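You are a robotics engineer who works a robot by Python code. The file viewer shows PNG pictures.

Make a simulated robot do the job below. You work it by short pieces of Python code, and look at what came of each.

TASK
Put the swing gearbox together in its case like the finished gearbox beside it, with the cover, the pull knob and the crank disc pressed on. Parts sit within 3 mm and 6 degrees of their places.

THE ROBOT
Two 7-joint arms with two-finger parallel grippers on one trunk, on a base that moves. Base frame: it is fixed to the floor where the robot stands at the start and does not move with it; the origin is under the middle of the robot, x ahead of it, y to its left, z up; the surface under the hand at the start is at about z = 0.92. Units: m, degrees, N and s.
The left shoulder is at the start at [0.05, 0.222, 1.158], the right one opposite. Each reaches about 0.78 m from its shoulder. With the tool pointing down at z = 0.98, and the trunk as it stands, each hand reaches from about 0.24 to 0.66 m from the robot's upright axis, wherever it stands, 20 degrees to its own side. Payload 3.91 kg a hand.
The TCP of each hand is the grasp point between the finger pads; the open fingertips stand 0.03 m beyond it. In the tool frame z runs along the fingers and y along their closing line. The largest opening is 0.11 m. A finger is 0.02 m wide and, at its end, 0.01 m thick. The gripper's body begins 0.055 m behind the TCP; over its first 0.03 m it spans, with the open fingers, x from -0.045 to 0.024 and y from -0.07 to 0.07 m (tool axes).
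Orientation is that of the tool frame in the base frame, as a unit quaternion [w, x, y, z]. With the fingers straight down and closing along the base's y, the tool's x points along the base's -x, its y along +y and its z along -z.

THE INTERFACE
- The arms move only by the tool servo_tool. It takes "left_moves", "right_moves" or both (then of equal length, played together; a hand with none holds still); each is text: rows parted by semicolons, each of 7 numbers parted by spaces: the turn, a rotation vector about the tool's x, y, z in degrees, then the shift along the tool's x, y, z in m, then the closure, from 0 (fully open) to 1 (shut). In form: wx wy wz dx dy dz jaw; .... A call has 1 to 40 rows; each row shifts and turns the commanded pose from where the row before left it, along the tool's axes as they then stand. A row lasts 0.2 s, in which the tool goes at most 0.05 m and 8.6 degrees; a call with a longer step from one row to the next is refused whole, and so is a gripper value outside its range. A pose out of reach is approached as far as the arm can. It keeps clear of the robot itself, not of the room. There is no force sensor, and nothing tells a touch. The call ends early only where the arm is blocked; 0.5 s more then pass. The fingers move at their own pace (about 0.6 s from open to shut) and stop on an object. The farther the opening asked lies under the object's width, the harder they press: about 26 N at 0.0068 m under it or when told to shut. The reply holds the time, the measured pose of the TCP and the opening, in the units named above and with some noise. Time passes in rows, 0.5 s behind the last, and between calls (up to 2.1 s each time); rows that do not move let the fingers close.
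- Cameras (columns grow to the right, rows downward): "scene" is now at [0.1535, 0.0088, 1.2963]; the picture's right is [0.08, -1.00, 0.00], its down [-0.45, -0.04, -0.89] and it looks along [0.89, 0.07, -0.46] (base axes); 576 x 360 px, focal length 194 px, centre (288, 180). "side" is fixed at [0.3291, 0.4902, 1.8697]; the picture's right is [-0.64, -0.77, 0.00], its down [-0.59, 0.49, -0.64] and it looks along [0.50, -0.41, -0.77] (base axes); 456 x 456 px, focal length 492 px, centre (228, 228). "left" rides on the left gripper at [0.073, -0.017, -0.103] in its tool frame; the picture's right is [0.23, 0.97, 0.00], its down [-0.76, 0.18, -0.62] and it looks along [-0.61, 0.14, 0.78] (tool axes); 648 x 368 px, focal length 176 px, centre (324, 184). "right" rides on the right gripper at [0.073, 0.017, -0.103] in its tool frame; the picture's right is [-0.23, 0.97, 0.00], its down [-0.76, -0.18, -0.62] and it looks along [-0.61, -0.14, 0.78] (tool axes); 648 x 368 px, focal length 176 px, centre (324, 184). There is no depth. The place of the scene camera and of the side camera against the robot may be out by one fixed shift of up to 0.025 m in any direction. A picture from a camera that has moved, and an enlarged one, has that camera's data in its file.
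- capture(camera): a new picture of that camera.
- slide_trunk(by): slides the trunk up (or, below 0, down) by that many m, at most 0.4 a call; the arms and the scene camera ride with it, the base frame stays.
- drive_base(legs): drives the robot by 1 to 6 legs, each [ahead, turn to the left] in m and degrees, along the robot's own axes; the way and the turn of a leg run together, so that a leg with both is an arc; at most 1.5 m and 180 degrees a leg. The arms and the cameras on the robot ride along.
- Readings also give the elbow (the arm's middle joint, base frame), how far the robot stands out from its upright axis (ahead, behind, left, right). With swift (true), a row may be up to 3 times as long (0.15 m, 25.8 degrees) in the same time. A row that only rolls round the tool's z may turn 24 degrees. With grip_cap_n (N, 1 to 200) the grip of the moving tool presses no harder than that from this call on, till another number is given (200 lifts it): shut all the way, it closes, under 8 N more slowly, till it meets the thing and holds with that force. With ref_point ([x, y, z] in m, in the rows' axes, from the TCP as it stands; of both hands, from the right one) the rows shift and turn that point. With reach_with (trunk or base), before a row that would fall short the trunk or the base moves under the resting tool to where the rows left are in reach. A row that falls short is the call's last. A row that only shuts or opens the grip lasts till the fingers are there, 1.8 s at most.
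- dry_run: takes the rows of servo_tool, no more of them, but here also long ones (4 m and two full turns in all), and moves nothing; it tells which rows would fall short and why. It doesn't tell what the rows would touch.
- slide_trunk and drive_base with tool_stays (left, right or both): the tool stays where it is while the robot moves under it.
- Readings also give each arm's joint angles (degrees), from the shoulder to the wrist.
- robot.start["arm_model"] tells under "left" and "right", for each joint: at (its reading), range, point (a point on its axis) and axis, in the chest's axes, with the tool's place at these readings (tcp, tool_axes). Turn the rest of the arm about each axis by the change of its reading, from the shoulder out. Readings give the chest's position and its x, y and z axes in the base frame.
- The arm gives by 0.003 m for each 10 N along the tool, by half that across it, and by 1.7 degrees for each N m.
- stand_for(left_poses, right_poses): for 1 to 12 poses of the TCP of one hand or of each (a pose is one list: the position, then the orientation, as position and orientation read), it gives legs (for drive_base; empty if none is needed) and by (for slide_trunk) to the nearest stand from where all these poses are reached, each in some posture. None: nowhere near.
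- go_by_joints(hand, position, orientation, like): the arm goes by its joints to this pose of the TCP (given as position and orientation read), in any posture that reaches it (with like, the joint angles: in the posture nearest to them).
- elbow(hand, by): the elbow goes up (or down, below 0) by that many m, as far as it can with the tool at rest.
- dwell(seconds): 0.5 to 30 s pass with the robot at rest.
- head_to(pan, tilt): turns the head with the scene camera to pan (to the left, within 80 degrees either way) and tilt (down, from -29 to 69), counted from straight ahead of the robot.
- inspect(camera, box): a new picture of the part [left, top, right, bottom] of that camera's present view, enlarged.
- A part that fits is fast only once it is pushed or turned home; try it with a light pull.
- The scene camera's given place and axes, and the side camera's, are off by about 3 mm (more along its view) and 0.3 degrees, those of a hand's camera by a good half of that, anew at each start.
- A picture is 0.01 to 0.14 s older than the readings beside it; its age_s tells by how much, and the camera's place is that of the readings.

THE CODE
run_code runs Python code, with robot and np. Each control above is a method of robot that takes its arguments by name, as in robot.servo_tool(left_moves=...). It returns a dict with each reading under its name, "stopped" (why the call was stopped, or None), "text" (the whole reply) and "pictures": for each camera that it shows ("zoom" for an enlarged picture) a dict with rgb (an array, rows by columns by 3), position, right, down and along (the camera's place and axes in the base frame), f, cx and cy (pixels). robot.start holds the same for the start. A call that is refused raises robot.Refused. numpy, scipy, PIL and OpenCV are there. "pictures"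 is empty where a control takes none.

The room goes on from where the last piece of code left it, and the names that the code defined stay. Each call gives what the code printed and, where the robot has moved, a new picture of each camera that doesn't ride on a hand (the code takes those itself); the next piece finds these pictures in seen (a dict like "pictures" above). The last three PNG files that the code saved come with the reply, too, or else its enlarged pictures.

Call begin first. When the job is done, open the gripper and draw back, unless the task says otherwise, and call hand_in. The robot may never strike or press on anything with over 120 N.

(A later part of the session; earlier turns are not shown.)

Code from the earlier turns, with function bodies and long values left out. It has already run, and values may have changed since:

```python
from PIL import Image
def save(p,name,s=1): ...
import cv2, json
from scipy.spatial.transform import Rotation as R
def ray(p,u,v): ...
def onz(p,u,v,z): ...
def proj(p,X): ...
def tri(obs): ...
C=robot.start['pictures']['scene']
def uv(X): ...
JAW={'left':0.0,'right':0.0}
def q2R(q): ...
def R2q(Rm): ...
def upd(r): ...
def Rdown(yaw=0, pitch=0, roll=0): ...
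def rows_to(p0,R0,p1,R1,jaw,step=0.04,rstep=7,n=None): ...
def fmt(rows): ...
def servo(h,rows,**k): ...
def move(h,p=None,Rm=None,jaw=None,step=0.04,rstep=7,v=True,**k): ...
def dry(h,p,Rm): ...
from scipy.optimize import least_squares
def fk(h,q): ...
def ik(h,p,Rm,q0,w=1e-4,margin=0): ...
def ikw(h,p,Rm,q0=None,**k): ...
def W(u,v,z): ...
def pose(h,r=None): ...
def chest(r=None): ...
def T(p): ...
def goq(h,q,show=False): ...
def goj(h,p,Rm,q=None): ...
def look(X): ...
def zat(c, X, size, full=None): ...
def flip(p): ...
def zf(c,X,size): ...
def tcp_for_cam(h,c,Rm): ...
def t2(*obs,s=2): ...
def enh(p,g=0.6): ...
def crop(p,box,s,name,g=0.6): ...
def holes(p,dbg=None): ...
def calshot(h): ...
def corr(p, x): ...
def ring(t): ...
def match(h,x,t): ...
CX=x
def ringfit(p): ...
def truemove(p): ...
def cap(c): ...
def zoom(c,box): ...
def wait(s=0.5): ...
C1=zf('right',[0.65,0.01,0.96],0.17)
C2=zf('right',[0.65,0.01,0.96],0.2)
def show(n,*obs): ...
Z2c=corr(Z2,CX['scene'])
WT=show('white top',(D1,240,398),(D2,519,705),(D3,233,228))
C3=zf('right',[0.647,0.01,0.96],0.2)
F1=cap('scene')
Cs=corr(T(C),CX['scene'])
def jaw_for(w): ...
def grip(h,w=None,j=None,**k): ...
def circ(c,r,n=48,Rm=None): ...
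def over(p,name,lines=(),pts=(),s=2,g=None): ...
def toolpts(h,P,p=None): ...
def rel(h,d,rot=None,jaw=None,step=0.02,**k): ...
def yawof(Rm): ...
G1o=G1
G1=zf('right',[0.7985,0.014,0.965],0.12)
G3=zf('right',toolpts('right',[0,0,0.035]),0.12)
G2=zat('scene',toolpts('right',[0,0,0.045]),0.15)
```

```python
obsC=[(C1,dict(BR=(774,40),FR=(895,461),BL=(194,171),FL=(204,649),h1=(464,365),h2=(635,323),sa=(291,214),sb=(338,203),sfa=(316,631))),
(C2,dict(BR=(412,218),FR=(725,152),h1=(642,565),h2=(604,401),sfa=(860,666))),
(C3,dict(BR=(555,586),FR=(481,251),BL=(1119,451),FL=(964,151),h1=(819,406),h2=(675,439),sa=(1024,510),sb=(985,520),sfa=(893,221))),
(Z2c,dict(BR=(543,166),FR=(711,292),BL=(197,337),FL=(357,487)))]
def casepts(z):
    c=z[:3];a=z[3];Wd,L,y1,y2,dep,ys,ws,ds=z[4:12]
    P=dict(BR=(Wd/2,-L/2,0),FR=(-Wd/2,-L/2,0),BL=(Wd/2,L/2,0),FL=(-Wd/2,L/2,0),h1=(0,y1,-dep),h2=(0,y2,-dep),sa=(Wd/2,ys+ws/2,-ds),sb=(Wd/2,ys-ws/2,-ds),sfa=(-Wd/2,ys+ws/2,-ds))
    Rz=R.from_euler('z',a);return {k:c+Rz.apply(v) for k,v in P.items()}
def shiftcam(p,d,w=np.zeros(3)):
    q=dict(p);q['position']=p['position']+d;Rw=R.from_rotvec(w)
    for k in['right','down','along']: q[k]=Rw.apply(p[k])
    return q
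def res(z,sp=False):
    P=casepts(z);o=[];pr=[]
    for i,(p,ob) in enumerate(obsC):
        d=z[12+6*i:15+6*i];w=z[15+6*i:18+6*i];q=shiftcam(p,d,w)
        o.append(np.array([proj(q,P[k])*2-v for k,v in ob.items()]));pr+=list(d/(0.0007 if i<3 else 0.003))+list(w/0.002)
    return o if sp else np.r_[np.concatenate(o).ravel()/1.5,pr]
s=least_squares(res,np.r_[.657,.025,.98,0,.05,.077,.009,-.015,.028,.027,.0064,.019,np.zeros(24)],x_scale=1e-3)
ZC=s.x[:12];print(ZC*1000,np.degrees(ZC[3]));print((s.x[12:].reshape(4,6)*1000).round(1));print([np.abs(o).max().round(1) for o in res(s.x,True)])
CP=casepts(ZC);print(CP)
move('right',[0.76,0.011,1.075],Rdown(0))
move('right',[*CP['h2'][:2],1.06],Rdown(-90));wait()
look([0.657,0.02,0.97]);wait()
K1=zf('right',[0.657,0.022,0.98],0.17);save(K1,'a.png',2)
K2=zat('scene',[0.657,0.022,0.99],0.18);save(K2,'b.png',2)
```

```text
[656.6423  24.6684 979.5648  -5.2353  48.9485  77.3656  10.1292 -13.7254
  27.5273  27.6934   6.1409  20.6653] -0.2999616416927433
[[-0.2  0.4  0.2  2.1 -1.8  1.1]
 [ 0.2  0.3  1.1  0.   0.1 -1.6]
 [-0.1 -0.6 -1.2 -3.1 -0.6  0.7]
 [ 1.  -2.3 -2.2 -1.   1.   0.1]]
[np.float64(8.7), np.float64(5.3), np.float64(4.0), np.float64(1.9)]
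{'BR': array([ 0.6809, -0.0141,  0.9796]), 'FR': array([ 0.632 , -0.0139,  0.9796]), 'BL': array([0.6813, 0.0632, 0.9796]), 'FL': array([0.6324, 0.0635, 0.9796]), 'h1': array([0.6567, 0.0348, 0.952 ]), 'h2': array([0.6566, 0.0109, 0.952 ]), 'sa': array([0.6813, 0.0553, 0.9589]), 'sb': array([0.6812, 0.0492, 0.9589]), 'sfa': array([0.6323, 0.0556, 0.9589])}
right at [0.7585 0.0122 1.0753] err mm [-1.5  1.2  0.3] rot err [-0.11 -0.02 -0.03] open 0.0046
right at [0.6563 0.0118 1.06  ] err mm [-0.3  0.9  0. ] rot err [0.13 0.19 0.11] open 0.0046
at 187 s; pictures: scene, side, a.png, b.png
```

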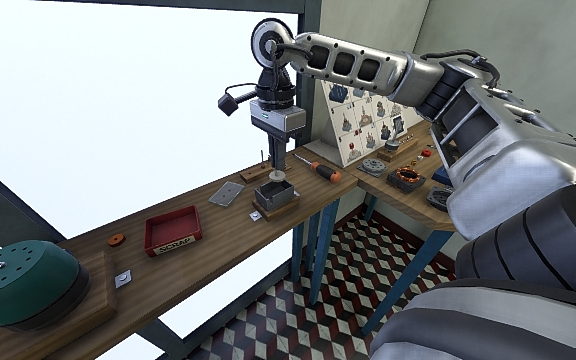

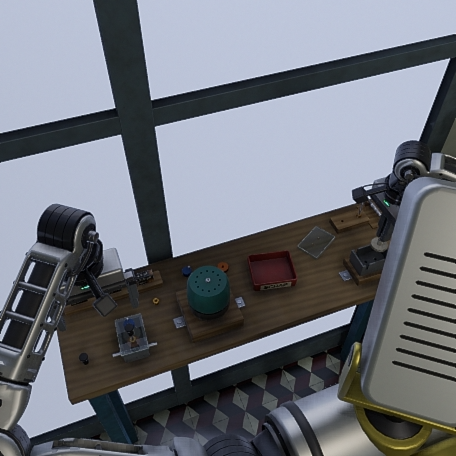

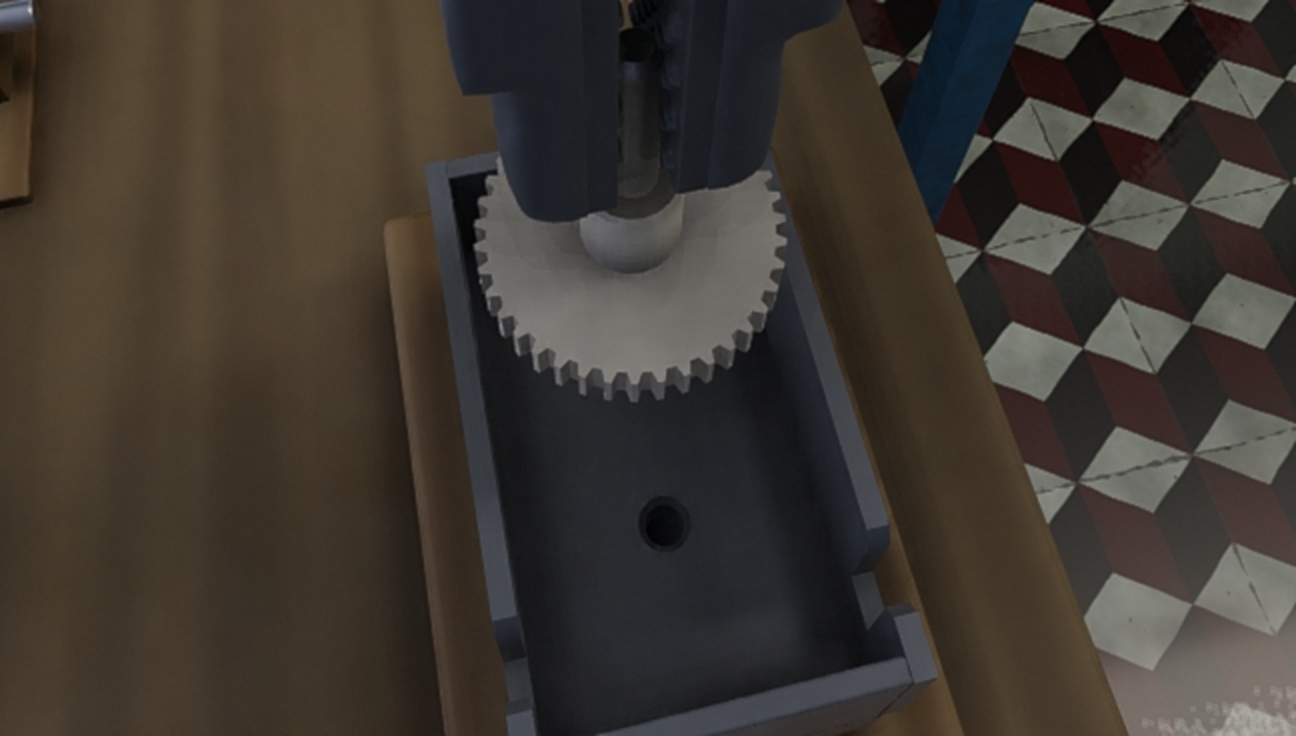

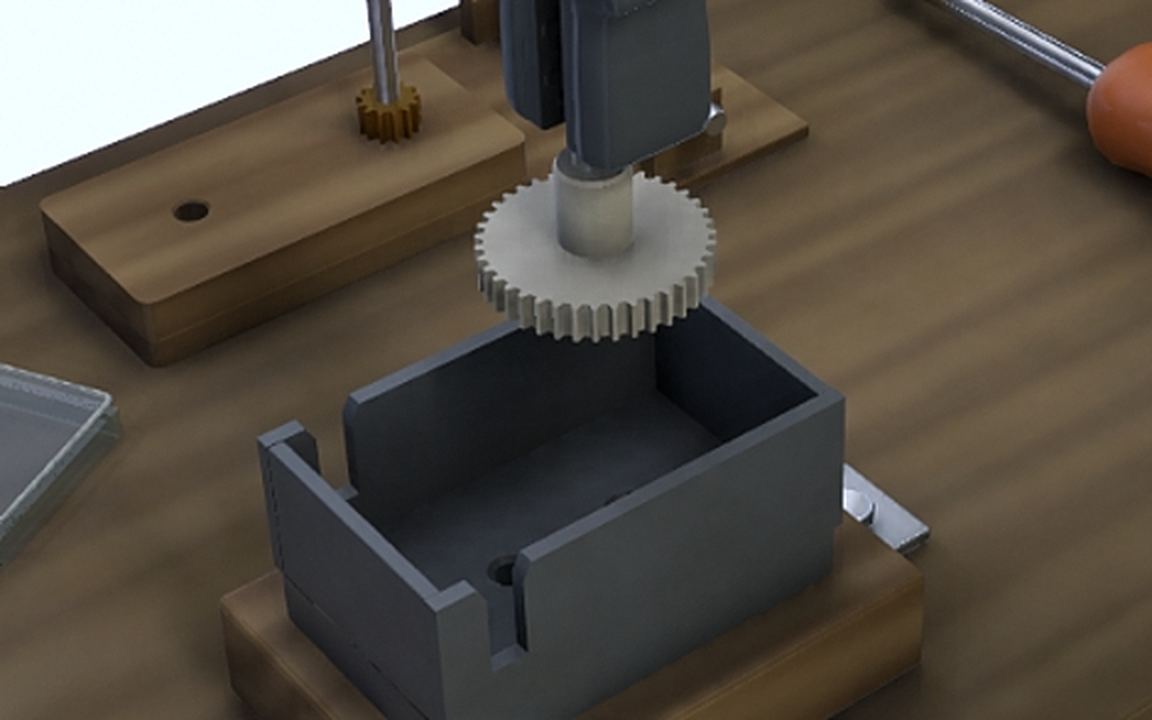

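```python
from scipy.ndimage import map_coordinates, gaussian_filter
CC=ZC[:3].copy();CRz=R.from_euler('z',ZC[3]);CW,CL=ZC[4],ZC[5]
def cw(P): return CC+CRz.apply(P)
def seg(a,b,n): return np.linspace(a,b,n)
def case_curves(inner=True,holes_=('h1',),vert=False):
    w,l=CW/2,CL/2;tk=0.003;o=[]
    for s_ in(1,-1):
        o+= [seg((s_*w,-l+.001,0),(s_*w,.021,0),24),seg((s_*w,.0345,0),(s_*w,l-.0005,0),4),seg((-w+.001,s_*l,0),(w-.001,s_*l,0),20)]
        if inner: o+=[seg((s_*(w-tk),-l+tk+.001,0),(s_*(w-tk),.021,0),24),seg((-w+tk+.001,s_*(l-tk),0),(w-tk-.001,s_*(l-tk),0),20)]
    o=[cw(x) for x in o]
    for h in holes_: o.append(circ(CP[h],0.0036 if h=='h1' else 0.004,24))
    return o
def prep(p):
    if 'lg' not in p:
        a=np.log(p['rgb'].astype(np.float32)+12);p['lg']=[gaussian_filter(a[...,i],0.8) for i in range(3)]
    return p['lg']
def profiles(p,curves,rng,st=0.25):
    lg=prep(p);Ps=[];Ns=[]
    for c in curves:
        P=proj(p,c);tn=np.gradient(P,axis=0);tn/=np.linalg.norm(tn,axis=1)[:,None]+1e-9;Ps.append(P);Ns.append(np.c_[-tn[:,1],tn[:,0]])
    P=np.concatenate(Ps);N=np.concatenate(Ns);s_=np.arange(-rng-st,rng+1.5*st,st)
    Q=P[:,None]+N[:,None]*s_[None,:,None]
    v=np.stack([map_coordinates(g,[Q[...,1]-.5,Q[...,0]-.5],order=3 if 0 else 1,mode='nearest') for g in lg],-1)
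    gr=np.linalg.norm(v[:,2:]-v[:,:-2],axis=-1)/(2*st);gr=gaussian_filter(gr,(0,1.5))
    H,Wd=lg[0].shape;ins=(P[:,0]>3)&(P[:,0]<Wd-3)&(P[:,1]>3)&(P[:,1]<H-3)
    return P,N,s_[1:-1],gr,ins
def coarse(p,curves,rng):
    lg=prep(p);gx=[np.gradient(g,axis=1) for g in lg];gy=[np.gradient(g,axis=0) for g in lg]
    P,N,_,_,ins=profiles(p,curves,1);P=P[ins];N=N[ins];H,Wd=lg[0].shape;best=(-1,0,0)
    for du in np.arange(-rng,rng+1):
        for dv in np.arange(-rng,rng+1):
            iu=np.clip((P[:,0]+du).astype(int),0,Wd-1);iv=np.clip((P[:,1]+dv).astype(int),0,H-1)
            g=np.sqrt(sum((gx[k][iv,iu]*N[:,0]+gy[k][iv,iu]*N[:,1])**2 for k in range(3)))
            sc=np.minimum(g,0.08).sum()
            if sc>best[0]: best=(sc,du,dv)
    return np.array(best[1:],float)
def edgepts(p,curves,rng,thr=0.025):
    P,N,s_,gr,ins=profiles(p,curves,rng);j=gr.argmax(1);ok=ins&(gr.max(1)>thr)&(j>0)&(j<len(s_)-1)
    return P+N*s_[j][:,None],N,ok
def reg(p,curves=None,rng=12,sig=None,v=True):
    curves=curves or case_curves();prep(p);X=np.concatenate(curves);cen=X.mean(0)
    d2=coarse(p,curves,rng);z=(cen-p['position'])@p['along']
    x=np.r_[-(d2[0]*p['right']+d2[1]*p['down'])*z/p['f'],0,0,0]
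    sg=sig or (0.002 if p['cam']=='scene' else 0.001)
    for rr in(4,3,2,2):
        E,N,ok=edgepts(shiftcam(p,x[:3],x[3:]),curves,rr)
        f=lambda x:((proj(shiftcam(p,x[:3],x[3:]),X)-E)*N).sum(1)[ok]
        s=least_squares(lambda x:np.r_[f(x)/0.5,x[:3]/sg*1.0,x[3:]/0.002],x,loss='cauchy',x_scale=1e-3);x=s.x
    if v: print('reg',p['cam'],(x*1000).round(1),'inl',(np.abs(f(x))<0.7).sum(),'/',len(X))
    return shiftcam(p,x[:3],x[3:])
K1r=reg(K1);K2r=reg(K2,case_curves(holes_=()))
GT,e=t2((K1r,630,232),(K2r,596,243));print(GT,e)
for p,n in[(K1r,'a.png'),(K2r,'b.png')]: over(p,n,case_curves()+[circ(GT,0.019)],[GT],g=0.8)
```

```text
reg right [-0.6 -1.7 -2.7  4.9  0.3  2.8] inl 110 / 209
reg scene [ 5.2 -1.2 -1.2 -4.8 10.6 -2.8] inl 152 / 184
[0.6577 0.0151 1.0082] [[np.float64(0.0), np.float64(-2.0)], [np.float64(-1.4), np.float64(0.8)]]
at 187 s; pictures: a.png, b.png
```

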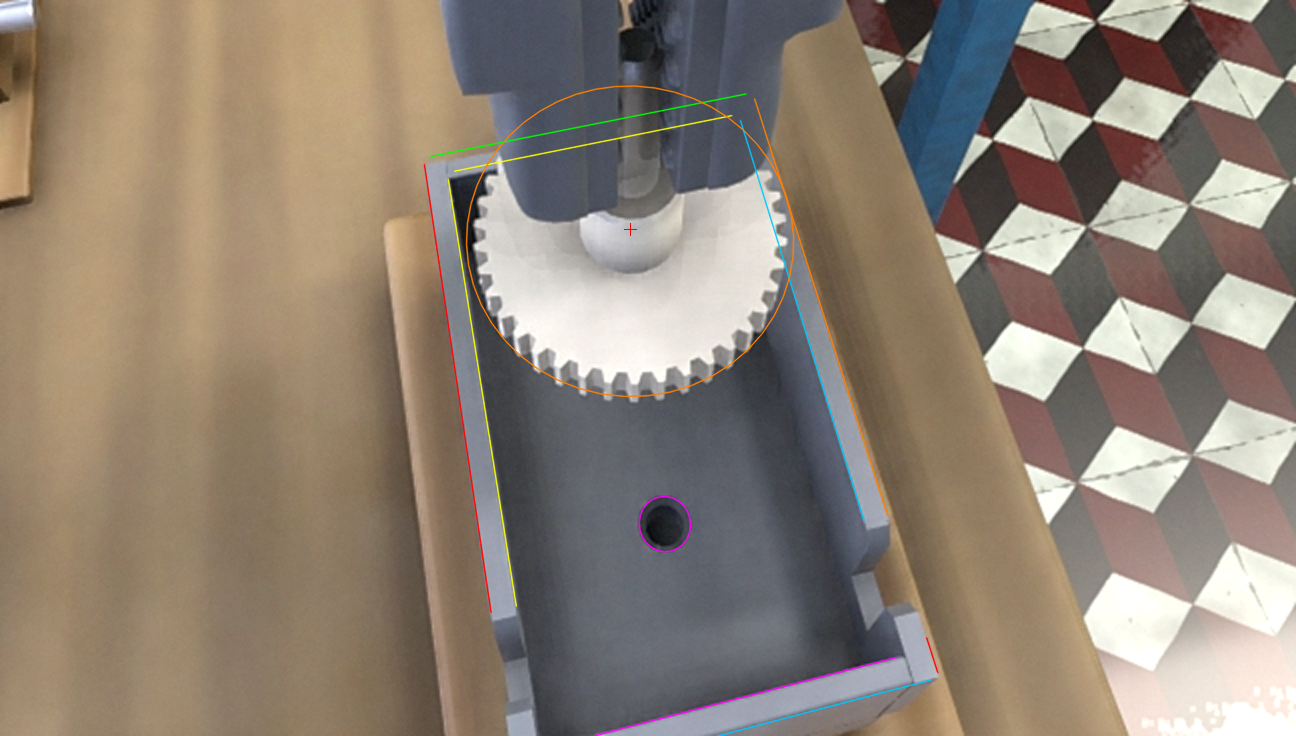

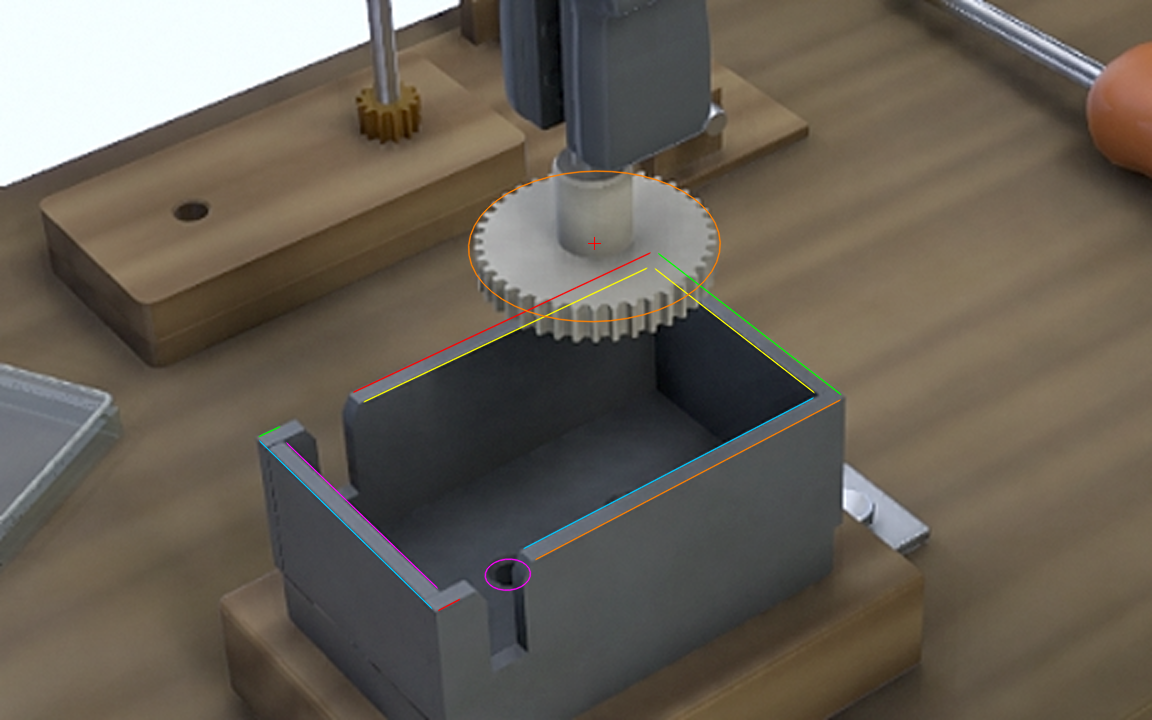

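```python
CM=dict(c=CC.copy(),a=ZC[3],W=CW,L=CL,tk=0.003,y1=ZC[6],y2=ZC[7],dep=ZC[8],r1=0.0036,r2=0.004)
def cm_curves(m,holes_=('h1',),inner=True):
    w,l,tk=m['W']/2,m['L']/2,m['tk'];o=[];Rz=R.from_euler('z',m['a'])
    for s_ in(1,-1):
        o+= [seg((s_*w,-l+.001,0),(s_*w,.021,0),24),seg((s_*w,.0345,0),(s_*w,l-.0005,0),4),seg((-w+.001,s_*l,0),(w-.001,s_*l,0),20)]
        if inner: o+=[seg((s_*(w-tk),-l+tk+.001,0),(s_*(w-tk),.021,0),24),seg((-w+tk+.001,s_*(l-tk),0),(w-tk-.001,s_*(l-tk),0),20)]
    if 'h1' in holes_: o.append(circ((0,m['y1'],-m['dep']),m['r1'],24))
    if 'h2' in holes_: o.append(circ((0,m['y2'],-m['dep']),m['r2'],24))
    return [m['c']+Rz.apply(x) for x in o]
def case_curves(inner=True,holes_=('h1',)): return cm_curves(CM,holes_,inner)
def reg(p,curves=None,rng=12,sig=None,v=True,ret=False):
    curves=curves or case_curves();prep(p);X=np.concatenate(curves);cen=X.mean(0)
    d2=coarse(p,curves,rng);z=(cen-p['position'])@p['along']
    x=np.r_[-(d2[0]*p['right']+d2[1]*p['down'])*z/p['f'],0,0,0]
    sg=sig or (0.002 if p['cam']=='scene' else 0.0007)
    for rr in(4,3,2,2):
        E,N,ok=edgepts(shiftcam(p,x[:3],x[3:]),curves,rr)
        f=lambda x:((proj(shiftcam(p,x[:3],x[3:]),X)-E)*N).sum(1)[ok]
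        for it in range(2):
            w=1/np.sqrt(1+(f(x)/(rr*0.3))**2)
            x=least_squares(lambda x:np.r_[f(x)*w/1.5,x[:3]/sg,x[3:]/0.0015],x,x_scale=1e-3).x
    if v: print('reg',p['cam'],(x*1000).round(1),'inl',(np.abs(f(x))<0.7).sum(),'/',len(X))
    return x if ret else shiftcam(p,x[:3],x[3:])
views=[(C1,('h1','h2')),(C2,('h1','h2')),(C3,('h1','h2')),(K1,('h1',)),(Z2c,()),(K2,())]
keys=['a','W','L','tk','y1','y2','dep','r1','r2']
def unpack(z): return dict(c=z[:3],**dict(zip(keys,z[3:12])))
z=np.r_[CM['c'],[CM[k] for k in keys],np.concatenate([reg(p,cm_curves(CM,h),ret=True) for p,h in views])]
for rr in(4,3,2,2):
    D=[edgepts(shiftcam(p,z[12+6*i:15+6*i],z[15+6*i:18+6*i]),cm_curves(unpack(z),h),rr) for i,(p,h) in enumerate(views)]
    def f(z): return np.concatenate([((proj(shiftcam(p,z[12+6*i:15+6*i],z[15+6*i:18+6*i]),np.concatenate(cm_curves(unpack(z),h)))-D[i][0])*D[i][1]).sum(1)[D[i][2]] for i,(p,h) in enumerate(views)])
    sg=np.concatenate([[0.002 if p['cam']=='scene' else 0.0007]*3+[0.0015]*3 for p,h in views])
    w=1/np.sqrt(1+(f(z)/(rr*0.3))**2)
    z=least_squares(lambda z:np.r_[f(z)*w/1.0,z[12:]/sg],z,x_scale=1e-3).x
CM=unpack(z);print({k:np.round(np.array(v)*1000,2) for k,v in CM.items()});print((z[12:].reshape(-1,6)*1000).round(1),np.median(np.abs(f(z))))
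CC=CM['c'];CRz=R.from_euler('z',CM['a'])
CP['h1']=cw([0,CM['y1'],-CM['dep']]);CP['h2']=cw([0,CM['y2'],-CM['dep']]);print(CP['h1'],CP['h2'])
K1r=reg(K1);K2r=reg(K2,case_curves(holes_=()))
GT,e=t2((K1r,630,224),(K2r,595,240));print(GT,e)
for p,n in[(K1r,'a.png'),(K2r,'b.png')]: over(p,n,case_curves()+[circ(GT,0.018)],[GT],g=0.8)
```

```text
reg right [ 0.3  0.6 -0.5  0.8  0.6  0.3] inl 109 / 234
reg right [-0.1 -0.6 -1.  -0.1  0.1  0.1] inl 87 / 234
reg right [-0.5 -1.  -0.8 -0.9 -0.9  0.2] inl 92 / 234
reg right [-0.4 -0.7 -1.4  0.1  0.1 -0. ] inl 73 / 209
reg scene [ 1.4 -2.7 -2.2 -0.5  1.4 -0.3] inl 135 / 184
reg scene [ 1.1 -2.6 -2.  -0.4  0.9  0.1] inl 124 / 184
{'c': array([656.76,  25.15, 979.48]), 'a': np.float64(-9.22), 'W': np.float64(49.81), 'L': np.float64(77.66), 'tk': np.float64(3.02), 'y1': np.float64(9.95), 'y2': np.float64(-13.29), 'dep': np.float64(26.92), 'r1': np.float64(3.68), 'r2': np.float64(3.58)}
[[-0.1  1.1  0.3  0.5 -0.4  0.4]
 [-0.1  0.  -0.3  0.1  0.3  0.4]
 [ 0.2 -0.9  0.  -0.2 -0.4  0.8]
 [-0.   0.1  0.2  0.2  0.5 -0.2]
 [-0.3 -1.2 -0.9  0.2  0.4 -0.8]
 [-0.3 -1.3 -1.   0.3  0.1 -0.7]] 0.2442054881887731
[0.6569 0.0351 0.9526] [0.6566 0.0119 0.9526]
reg right [-0.1  0.1  0.1  0.1  0.3 -0.1] inl 114 / 209
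reg scene [-0.4 -1.2 -0.9  0.1  0.2 -0.4] inl 152 / 184
[0.6577 0.0148 1.0089] [[np.float64(-0.2), np.float64(2.8)], [np.float64(1.8), np.float64(-1.2)]]
at 187 s; pictures: a.png, b.png
```

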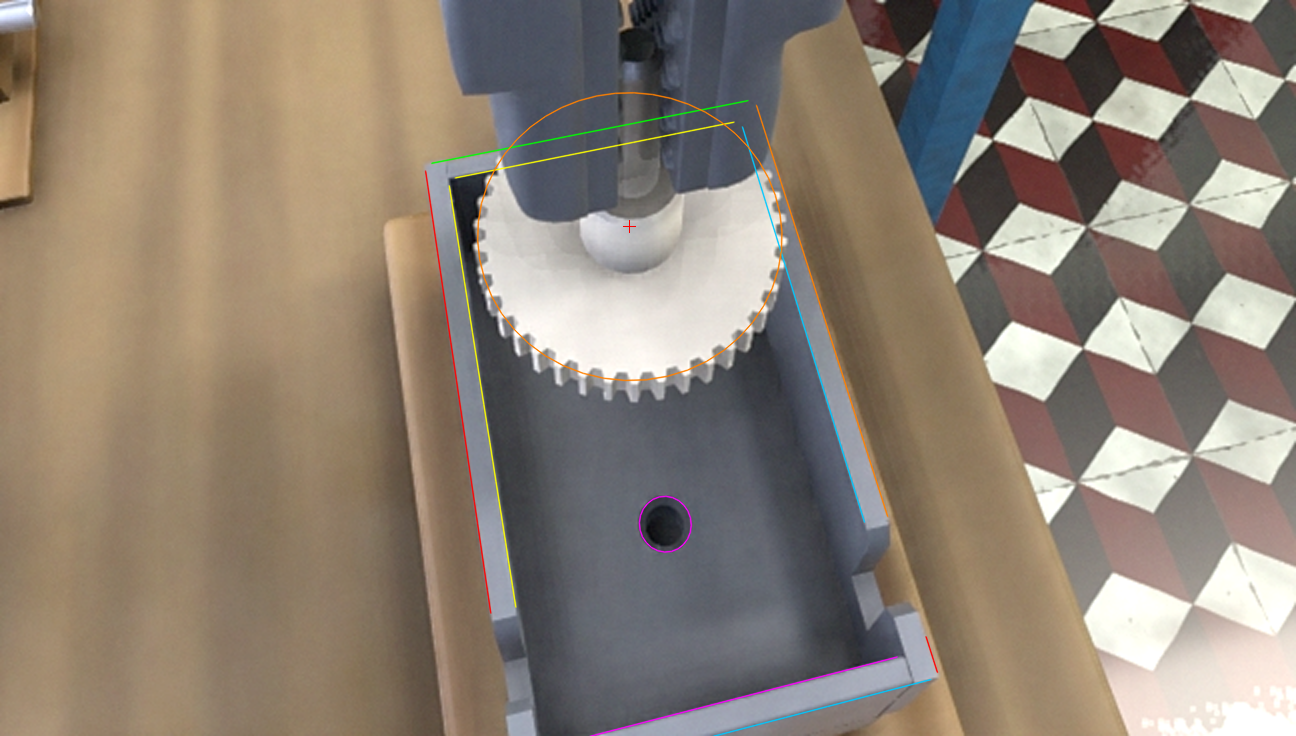

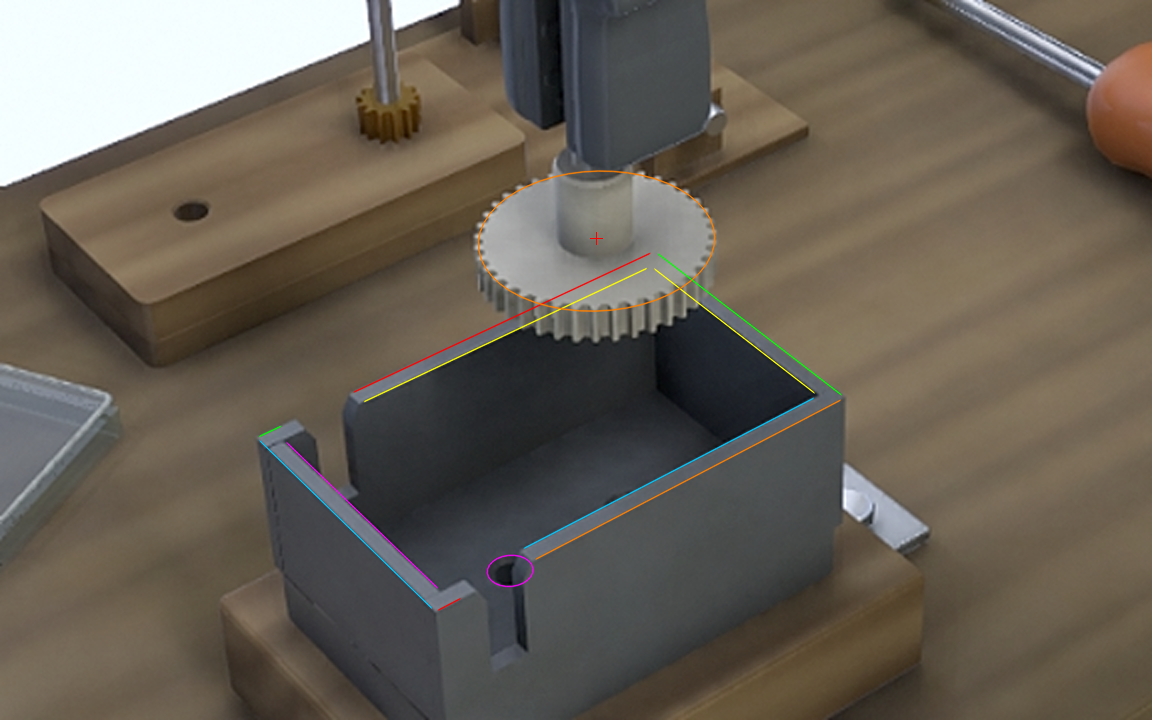

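```python
CM['y2']=-0.0139;CM['r2']=0.0040;CP['h2']=cw([0,CM['y2'],-CM['dep']])
print('hole',CP['h2'])
print('in holder: top',onz(G1o,641/2,270/2,0.9815),'hub',onz(G1o,641/2,420/2,0.9545),'gear',onz(G1o,640/2,478/2,0.941),G1o['r']['right'][0],G1o['position'])
print('now top',onz(K1r,635/2,45/2,1.0494),'gear',onz(K1r,630/2,225/2,1.0089),K1['r']['right'][0],K1r['position'])
over(G1o,'c.png',[circ(onz(G1o,640/2,478/2,0.941),0.0185),circ(onz(G1o,641/2,420/2,0.9545),0.006)])
rel('right',[-0.001,-0.003,-0.028],step=0.01);wait()
def look2(h,X,s1=0.17,s2=0.18,hl=('h1',)):
    a=zf(h,X,s1);b=zat('scene',X,s2)
    return reg(a,case_curves(holes_=hl)),reg(b,case_curves(holes_=()))
K1r,K2r=look2('right',[0.657,0.024,0.98])
GTc=np.r_[CP['h2'][:2],1.0089-0.028]
for p,n in[(K1r,'a.png'),(K2r,'b.png')]: over(p,n,case_curves()+[circ(GTc,0.0185)],[GTc],g=0.8)
```

```text
hole [0.6566 0.0113 0.9526]
in holder: top [0.7993 0.0145 0.9815] hub [0.7987 0.0146 0.9545] gear [0.7987 0.0146 0.941 ] [0.7998 0.0127 0.9928] [0.7313 0.0309 1.0965]
now top [0.6575 0.0143 1.0494] gear [0.6576 0.0145 1.0089] [0.6579 0.0114 1.0581] [0.6748 0.0811 1.1633]
right at [0.6567 0.0078 1.0326] tilt [-0.12  0.23] yaw -89.6 open 0.0046
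reg right [-0.7  0.5 -0.6  0.7  0.5  0. ] inl 138 / 209
reg scene [-0.3 -1.2 -0.9  0.2  0.3 -0.5] inl 159 / 184
at 189 s; pictures: scene, side, c.png, a.png, b.png
```

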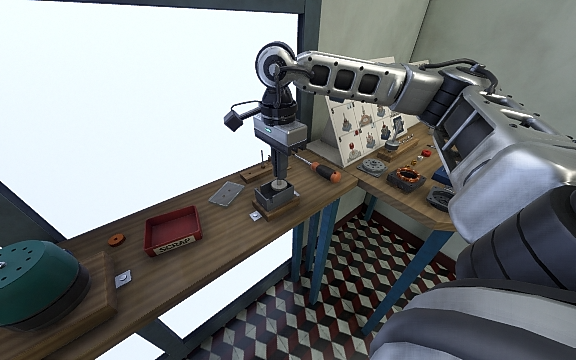

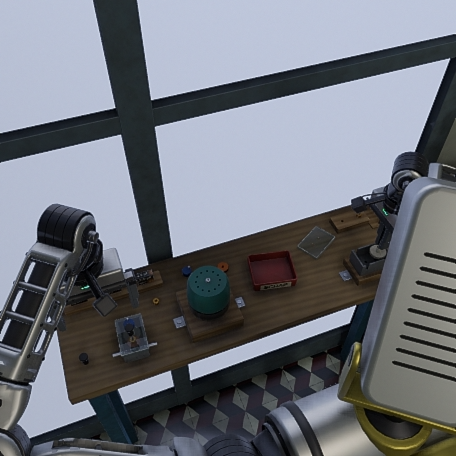

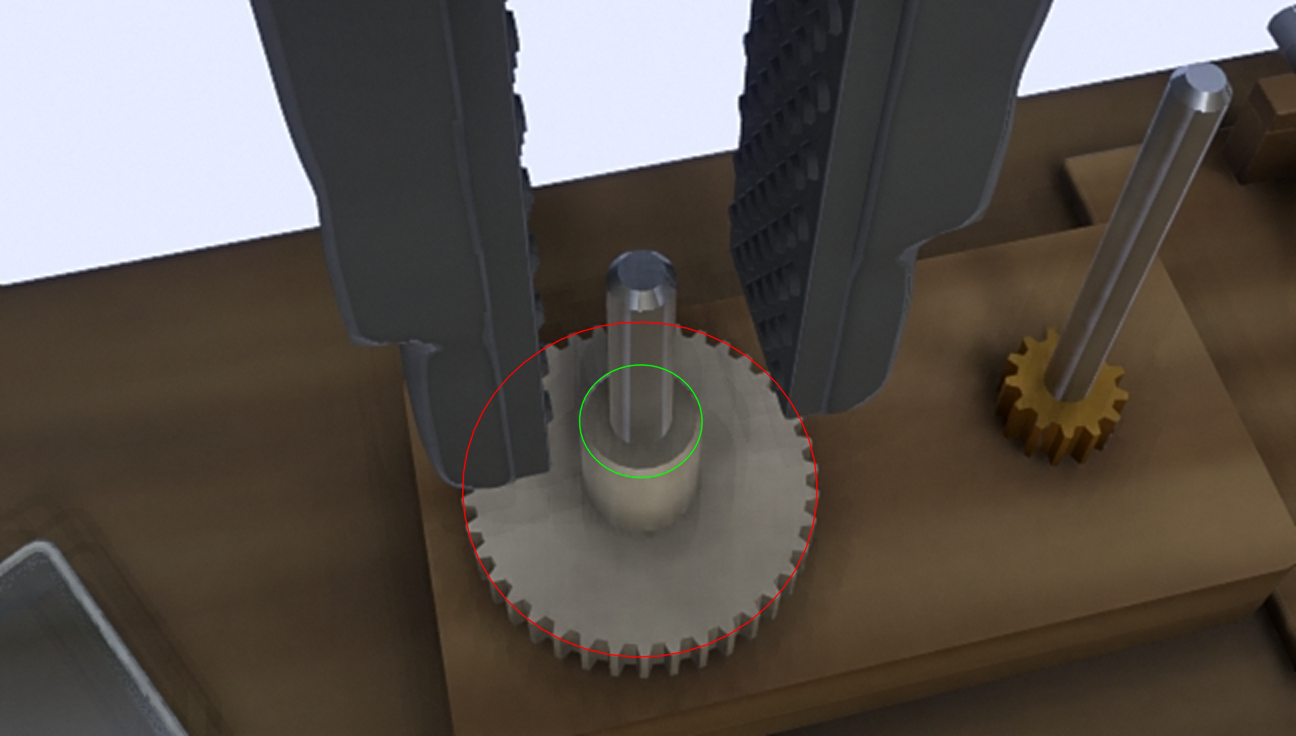

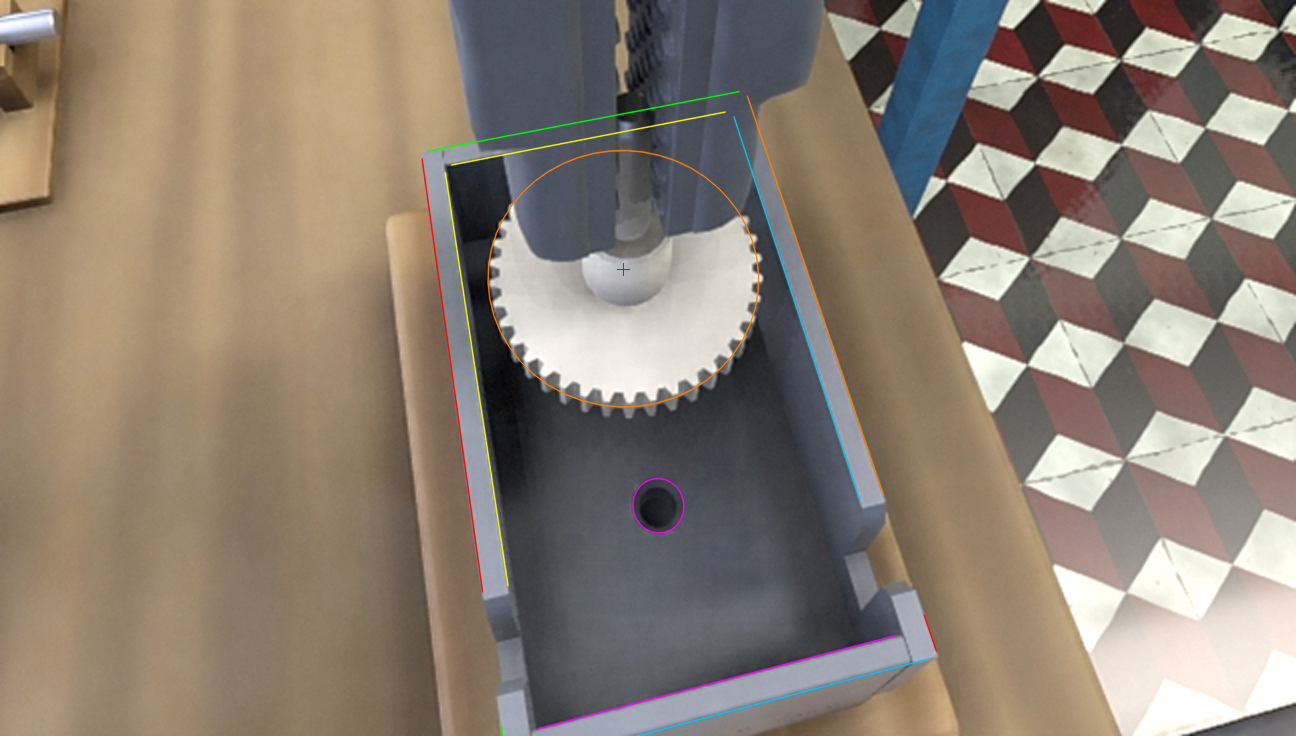

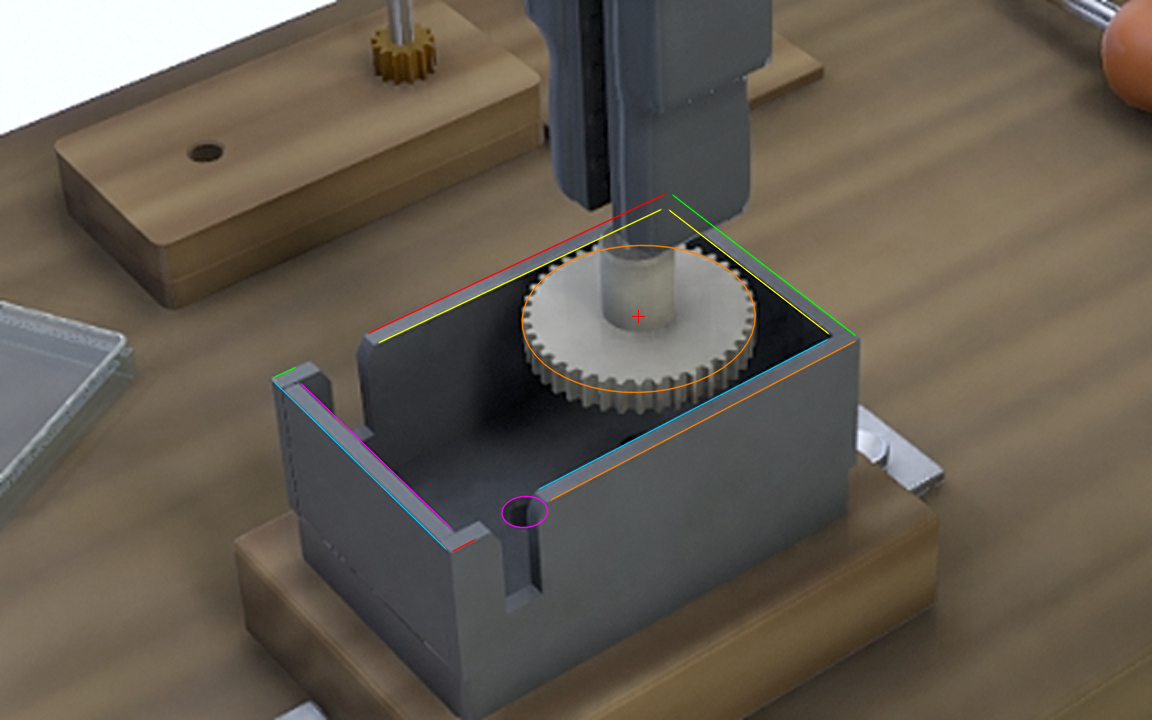

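```python
def camM(p): return np.array([p['right'],p['down'],p['along']]).T
def tocam(p,X): return camM(p).T@(np.array(X)-p['position'])
def fromcam(p,x): return p['position']+camM(p)@x
GT,e=t2((K1r,625,268),(K2r,639,313));print(GT,e)
PART=tocam(K1r,GT)
rel('right',[*(CP['h2'][:2]-GT[:2]),0.9705-GT[2]],step=0.004);wait()
K1r,K2r=look2('right',[0.657,0.024,0.975])
GT=fromcam(K1r,PART);print(GT,(GT-CP['h2'])*1000)
for p,n in[(K1r,'a.png'),(K2r,'b.png')]: over(p,n,case_curves()+[circ(GT,0.0185)],[GT],g=0.8)
```

```text
[0.6564 0.0114 0.9818] [[np.float64(0.0), np.float64(-0.2)], [np.float64(-0.2), np.float64(0.2)]]
right at [0.6574 0.0078 1.0215] tilt [-0.12  0.23] yaw -89.6 open 0.0046
reg right [-0.2  0.1  0.2 -0.   0.1 -0.1] inl 136 / 209
reg scene [-0.6 -1.1 -0.7  0.1  0.3 -0.5] inl 144 / 184
[0.6572 0.011  0.9701] [ 0.5415 -0.26   17.5179]
at 190 s; pictures: scene, side, a.png, b.png
```

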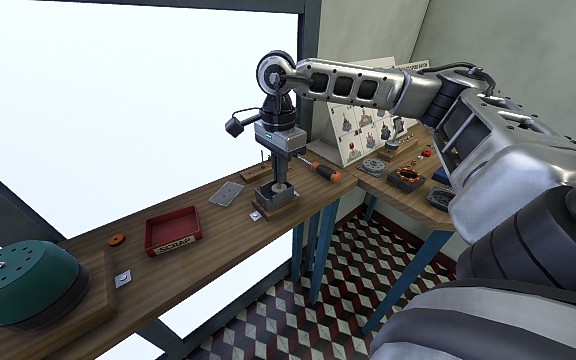

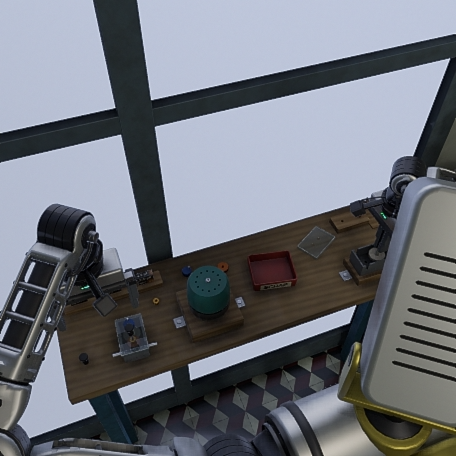

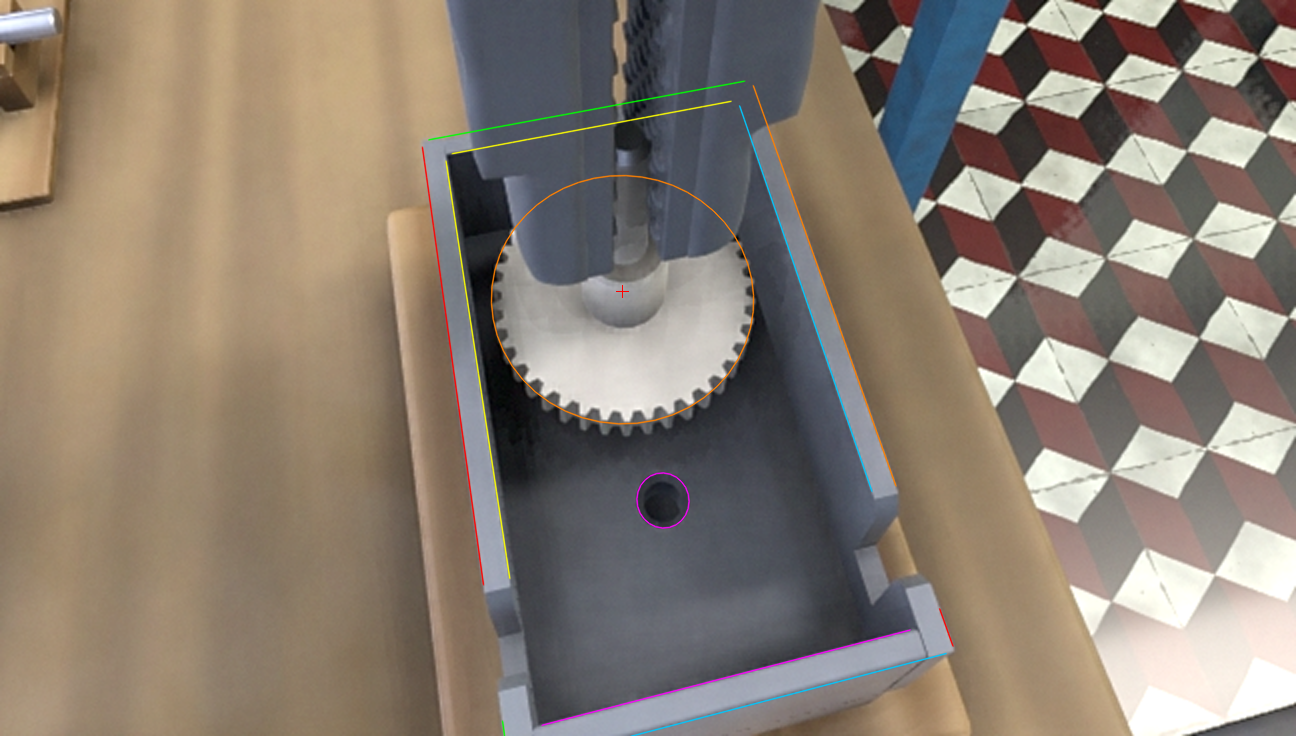

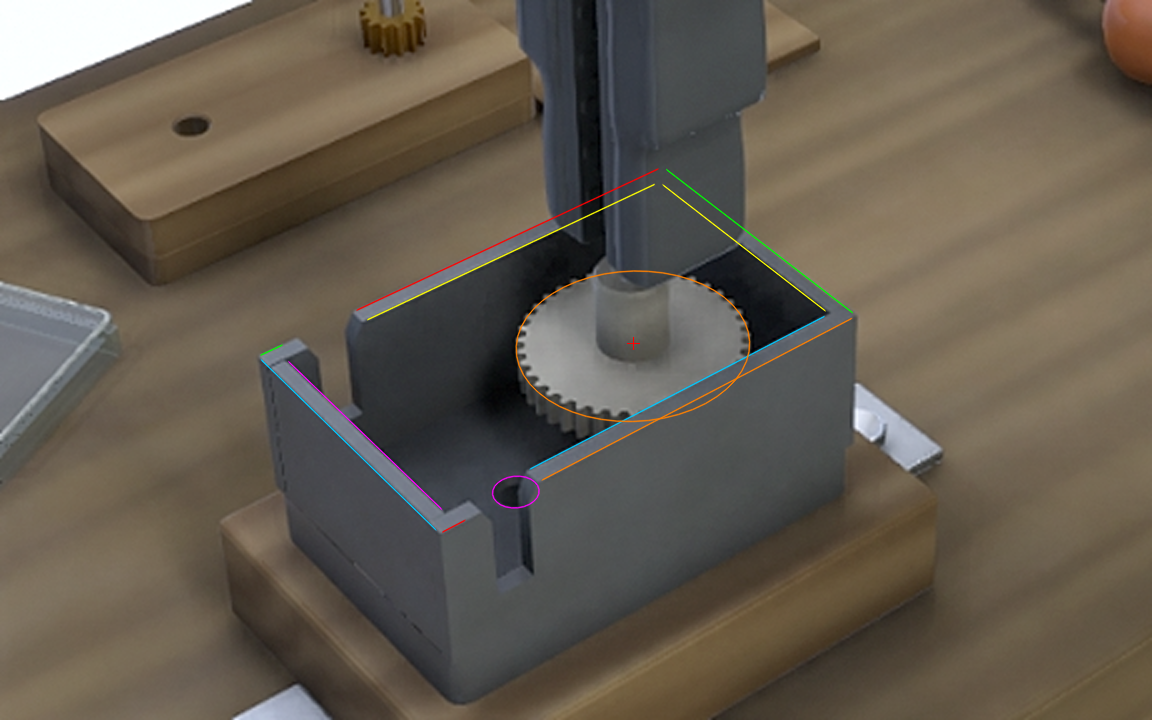

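```python
rel('right',[*(CP['h2'][:2]-GT[:2]),-0.011],step=0.0015);wait()
K1r,K2r=look2('right',[0.657,0.024,0.97])
GT=fromcam(K1r,PART);print(GT,(GT-CP['h2'])*1000)
for p,n in[(K1r,'a.png'),(K2r,'b.png')]: over(p,n,[circ(GT,0.0185)],[GT],g=0.8)
```

```text
right at [0.657  0.0092 1.0094] tilt [-0.12  0.23] yaw -89.6 open 0.0046
reg right [ 0.7  0.6  0.1  0.5 -0.4  0.3] inl 138 / 209
reg scene [-0.5 -1.2 -0.8  0.1  0.3 -0.6] inl 140 / 184
[0.6566 0.0113 0.9589] [-0.0258  0.0528  6.3   ]
at 193 s; pictures: scene, side, a.png, b.png
```

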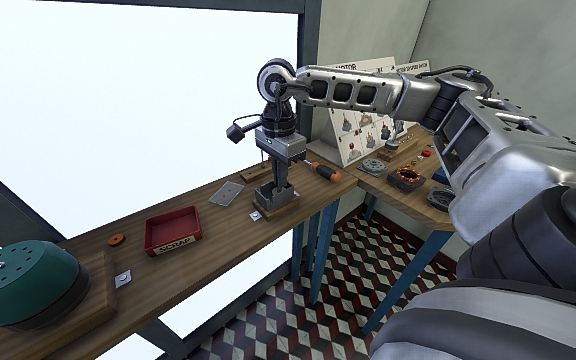

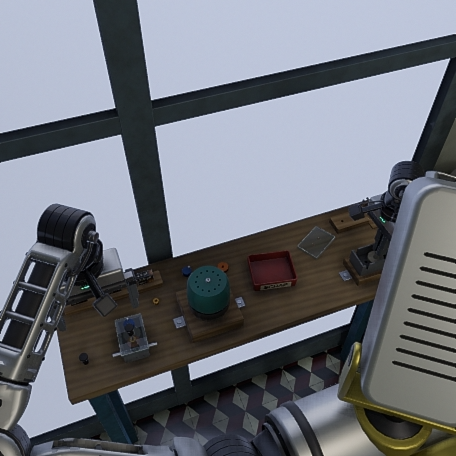

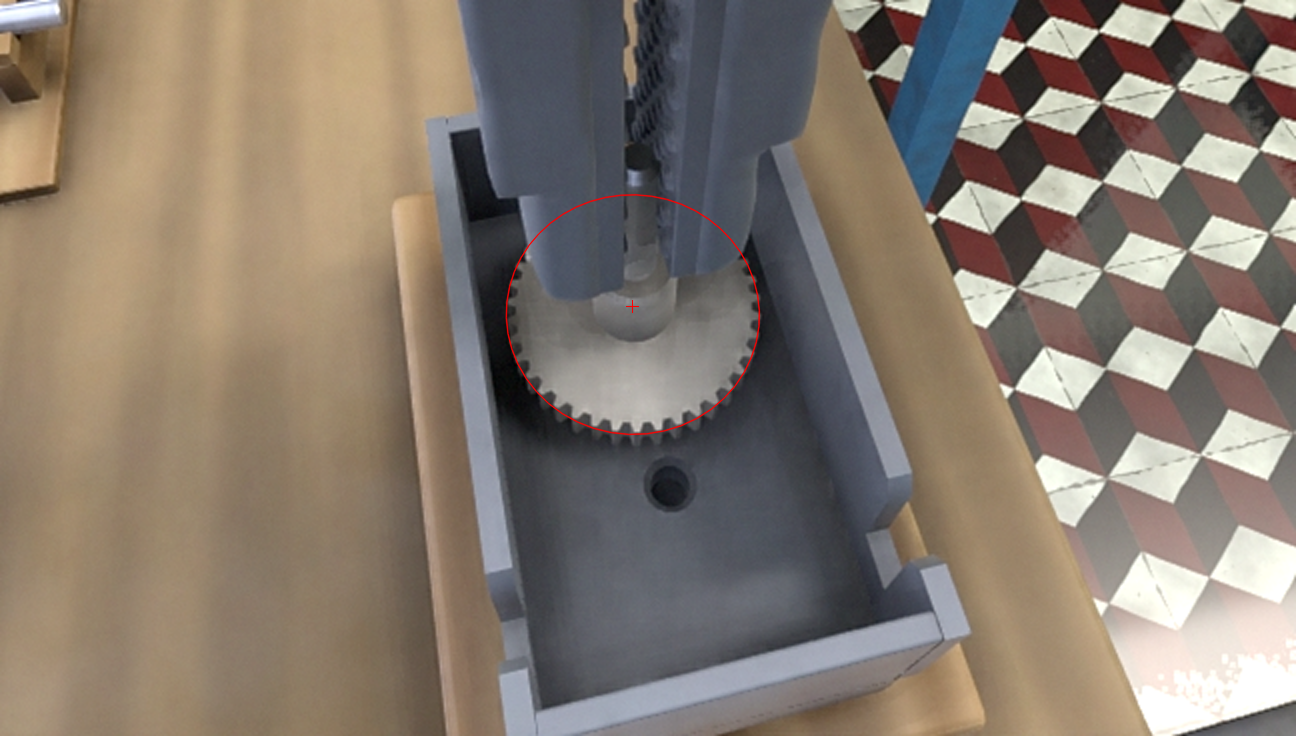

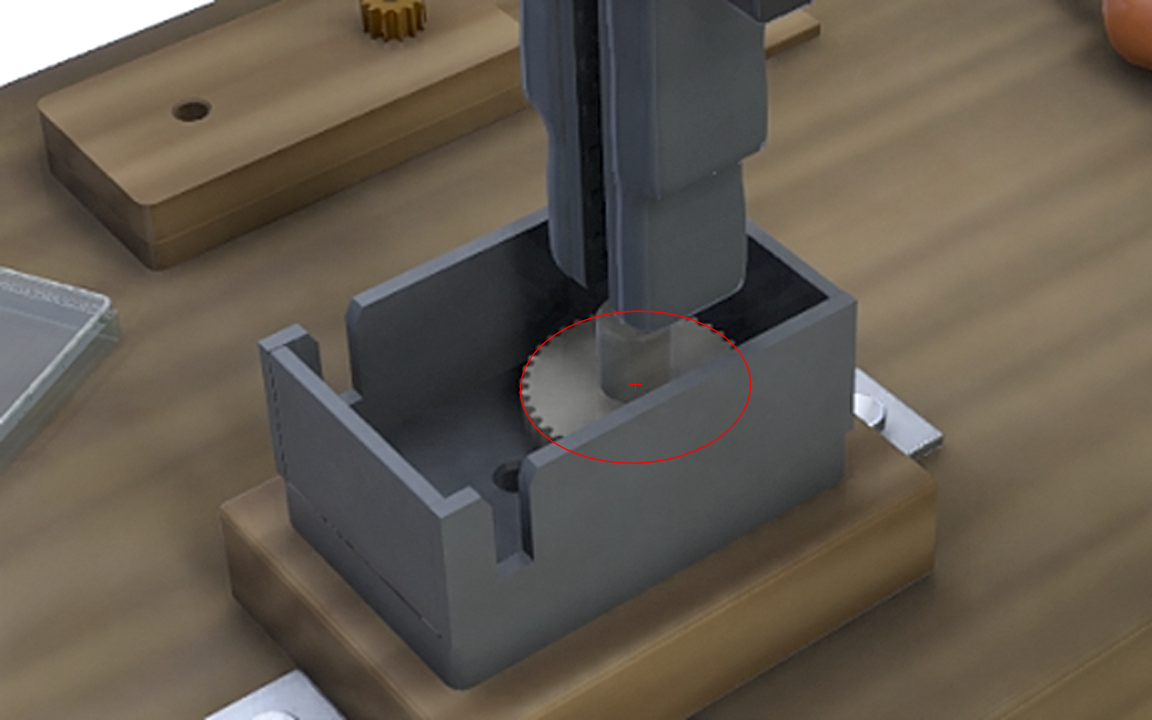

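```python
rel('right',[0,0,-0.002],step=0.001);wait()
K1r=reg(zf('right',[0.657,0.024,0.97],0.17));GT=fromcam(K1r,PART);print(GT,(GT-CP['h2'])*1000)
grip('right',0.013)
rel('right',[0,0,0.05],step=0.01);wait()
K1r,K2r=look2('right',[0.657,0.024,0.97])
GT=CP['h2']+[0,0,0.006]
for p,n in[(K1r,'a.png'),(K2r,'b.png')]: over(p,n,[circ(GT,0.0185)],[GT,GT+[0,0,0.0405]],g=0.8)
```

```text
right at [0.6568 0.0072 1.0085] tilt [-0.12  0.23] yaw -89.6 open 0.0046
reg right [ 0.6  0.9 -0.5  0.8 -0.4  0.4] inl 135 / 209
[0.6566 0.0113 0.9578] [-0.0438  0.0814  5.2172]
right opening 0.0127
right at [0.6562 0.008  1.057 ] tilt [-0.03  0.16] yaw -89.7 open 0.0127
reg right [-0.3  0.4 -0.2  0.5  0.3 -0. ] inl 153 / 209
reg scene [-0.4 -1.2 -0.9  0.1  0.4 -0.6] inl 173 / 184
at 197 s; pictures: scene, side, a.png, b.png
```

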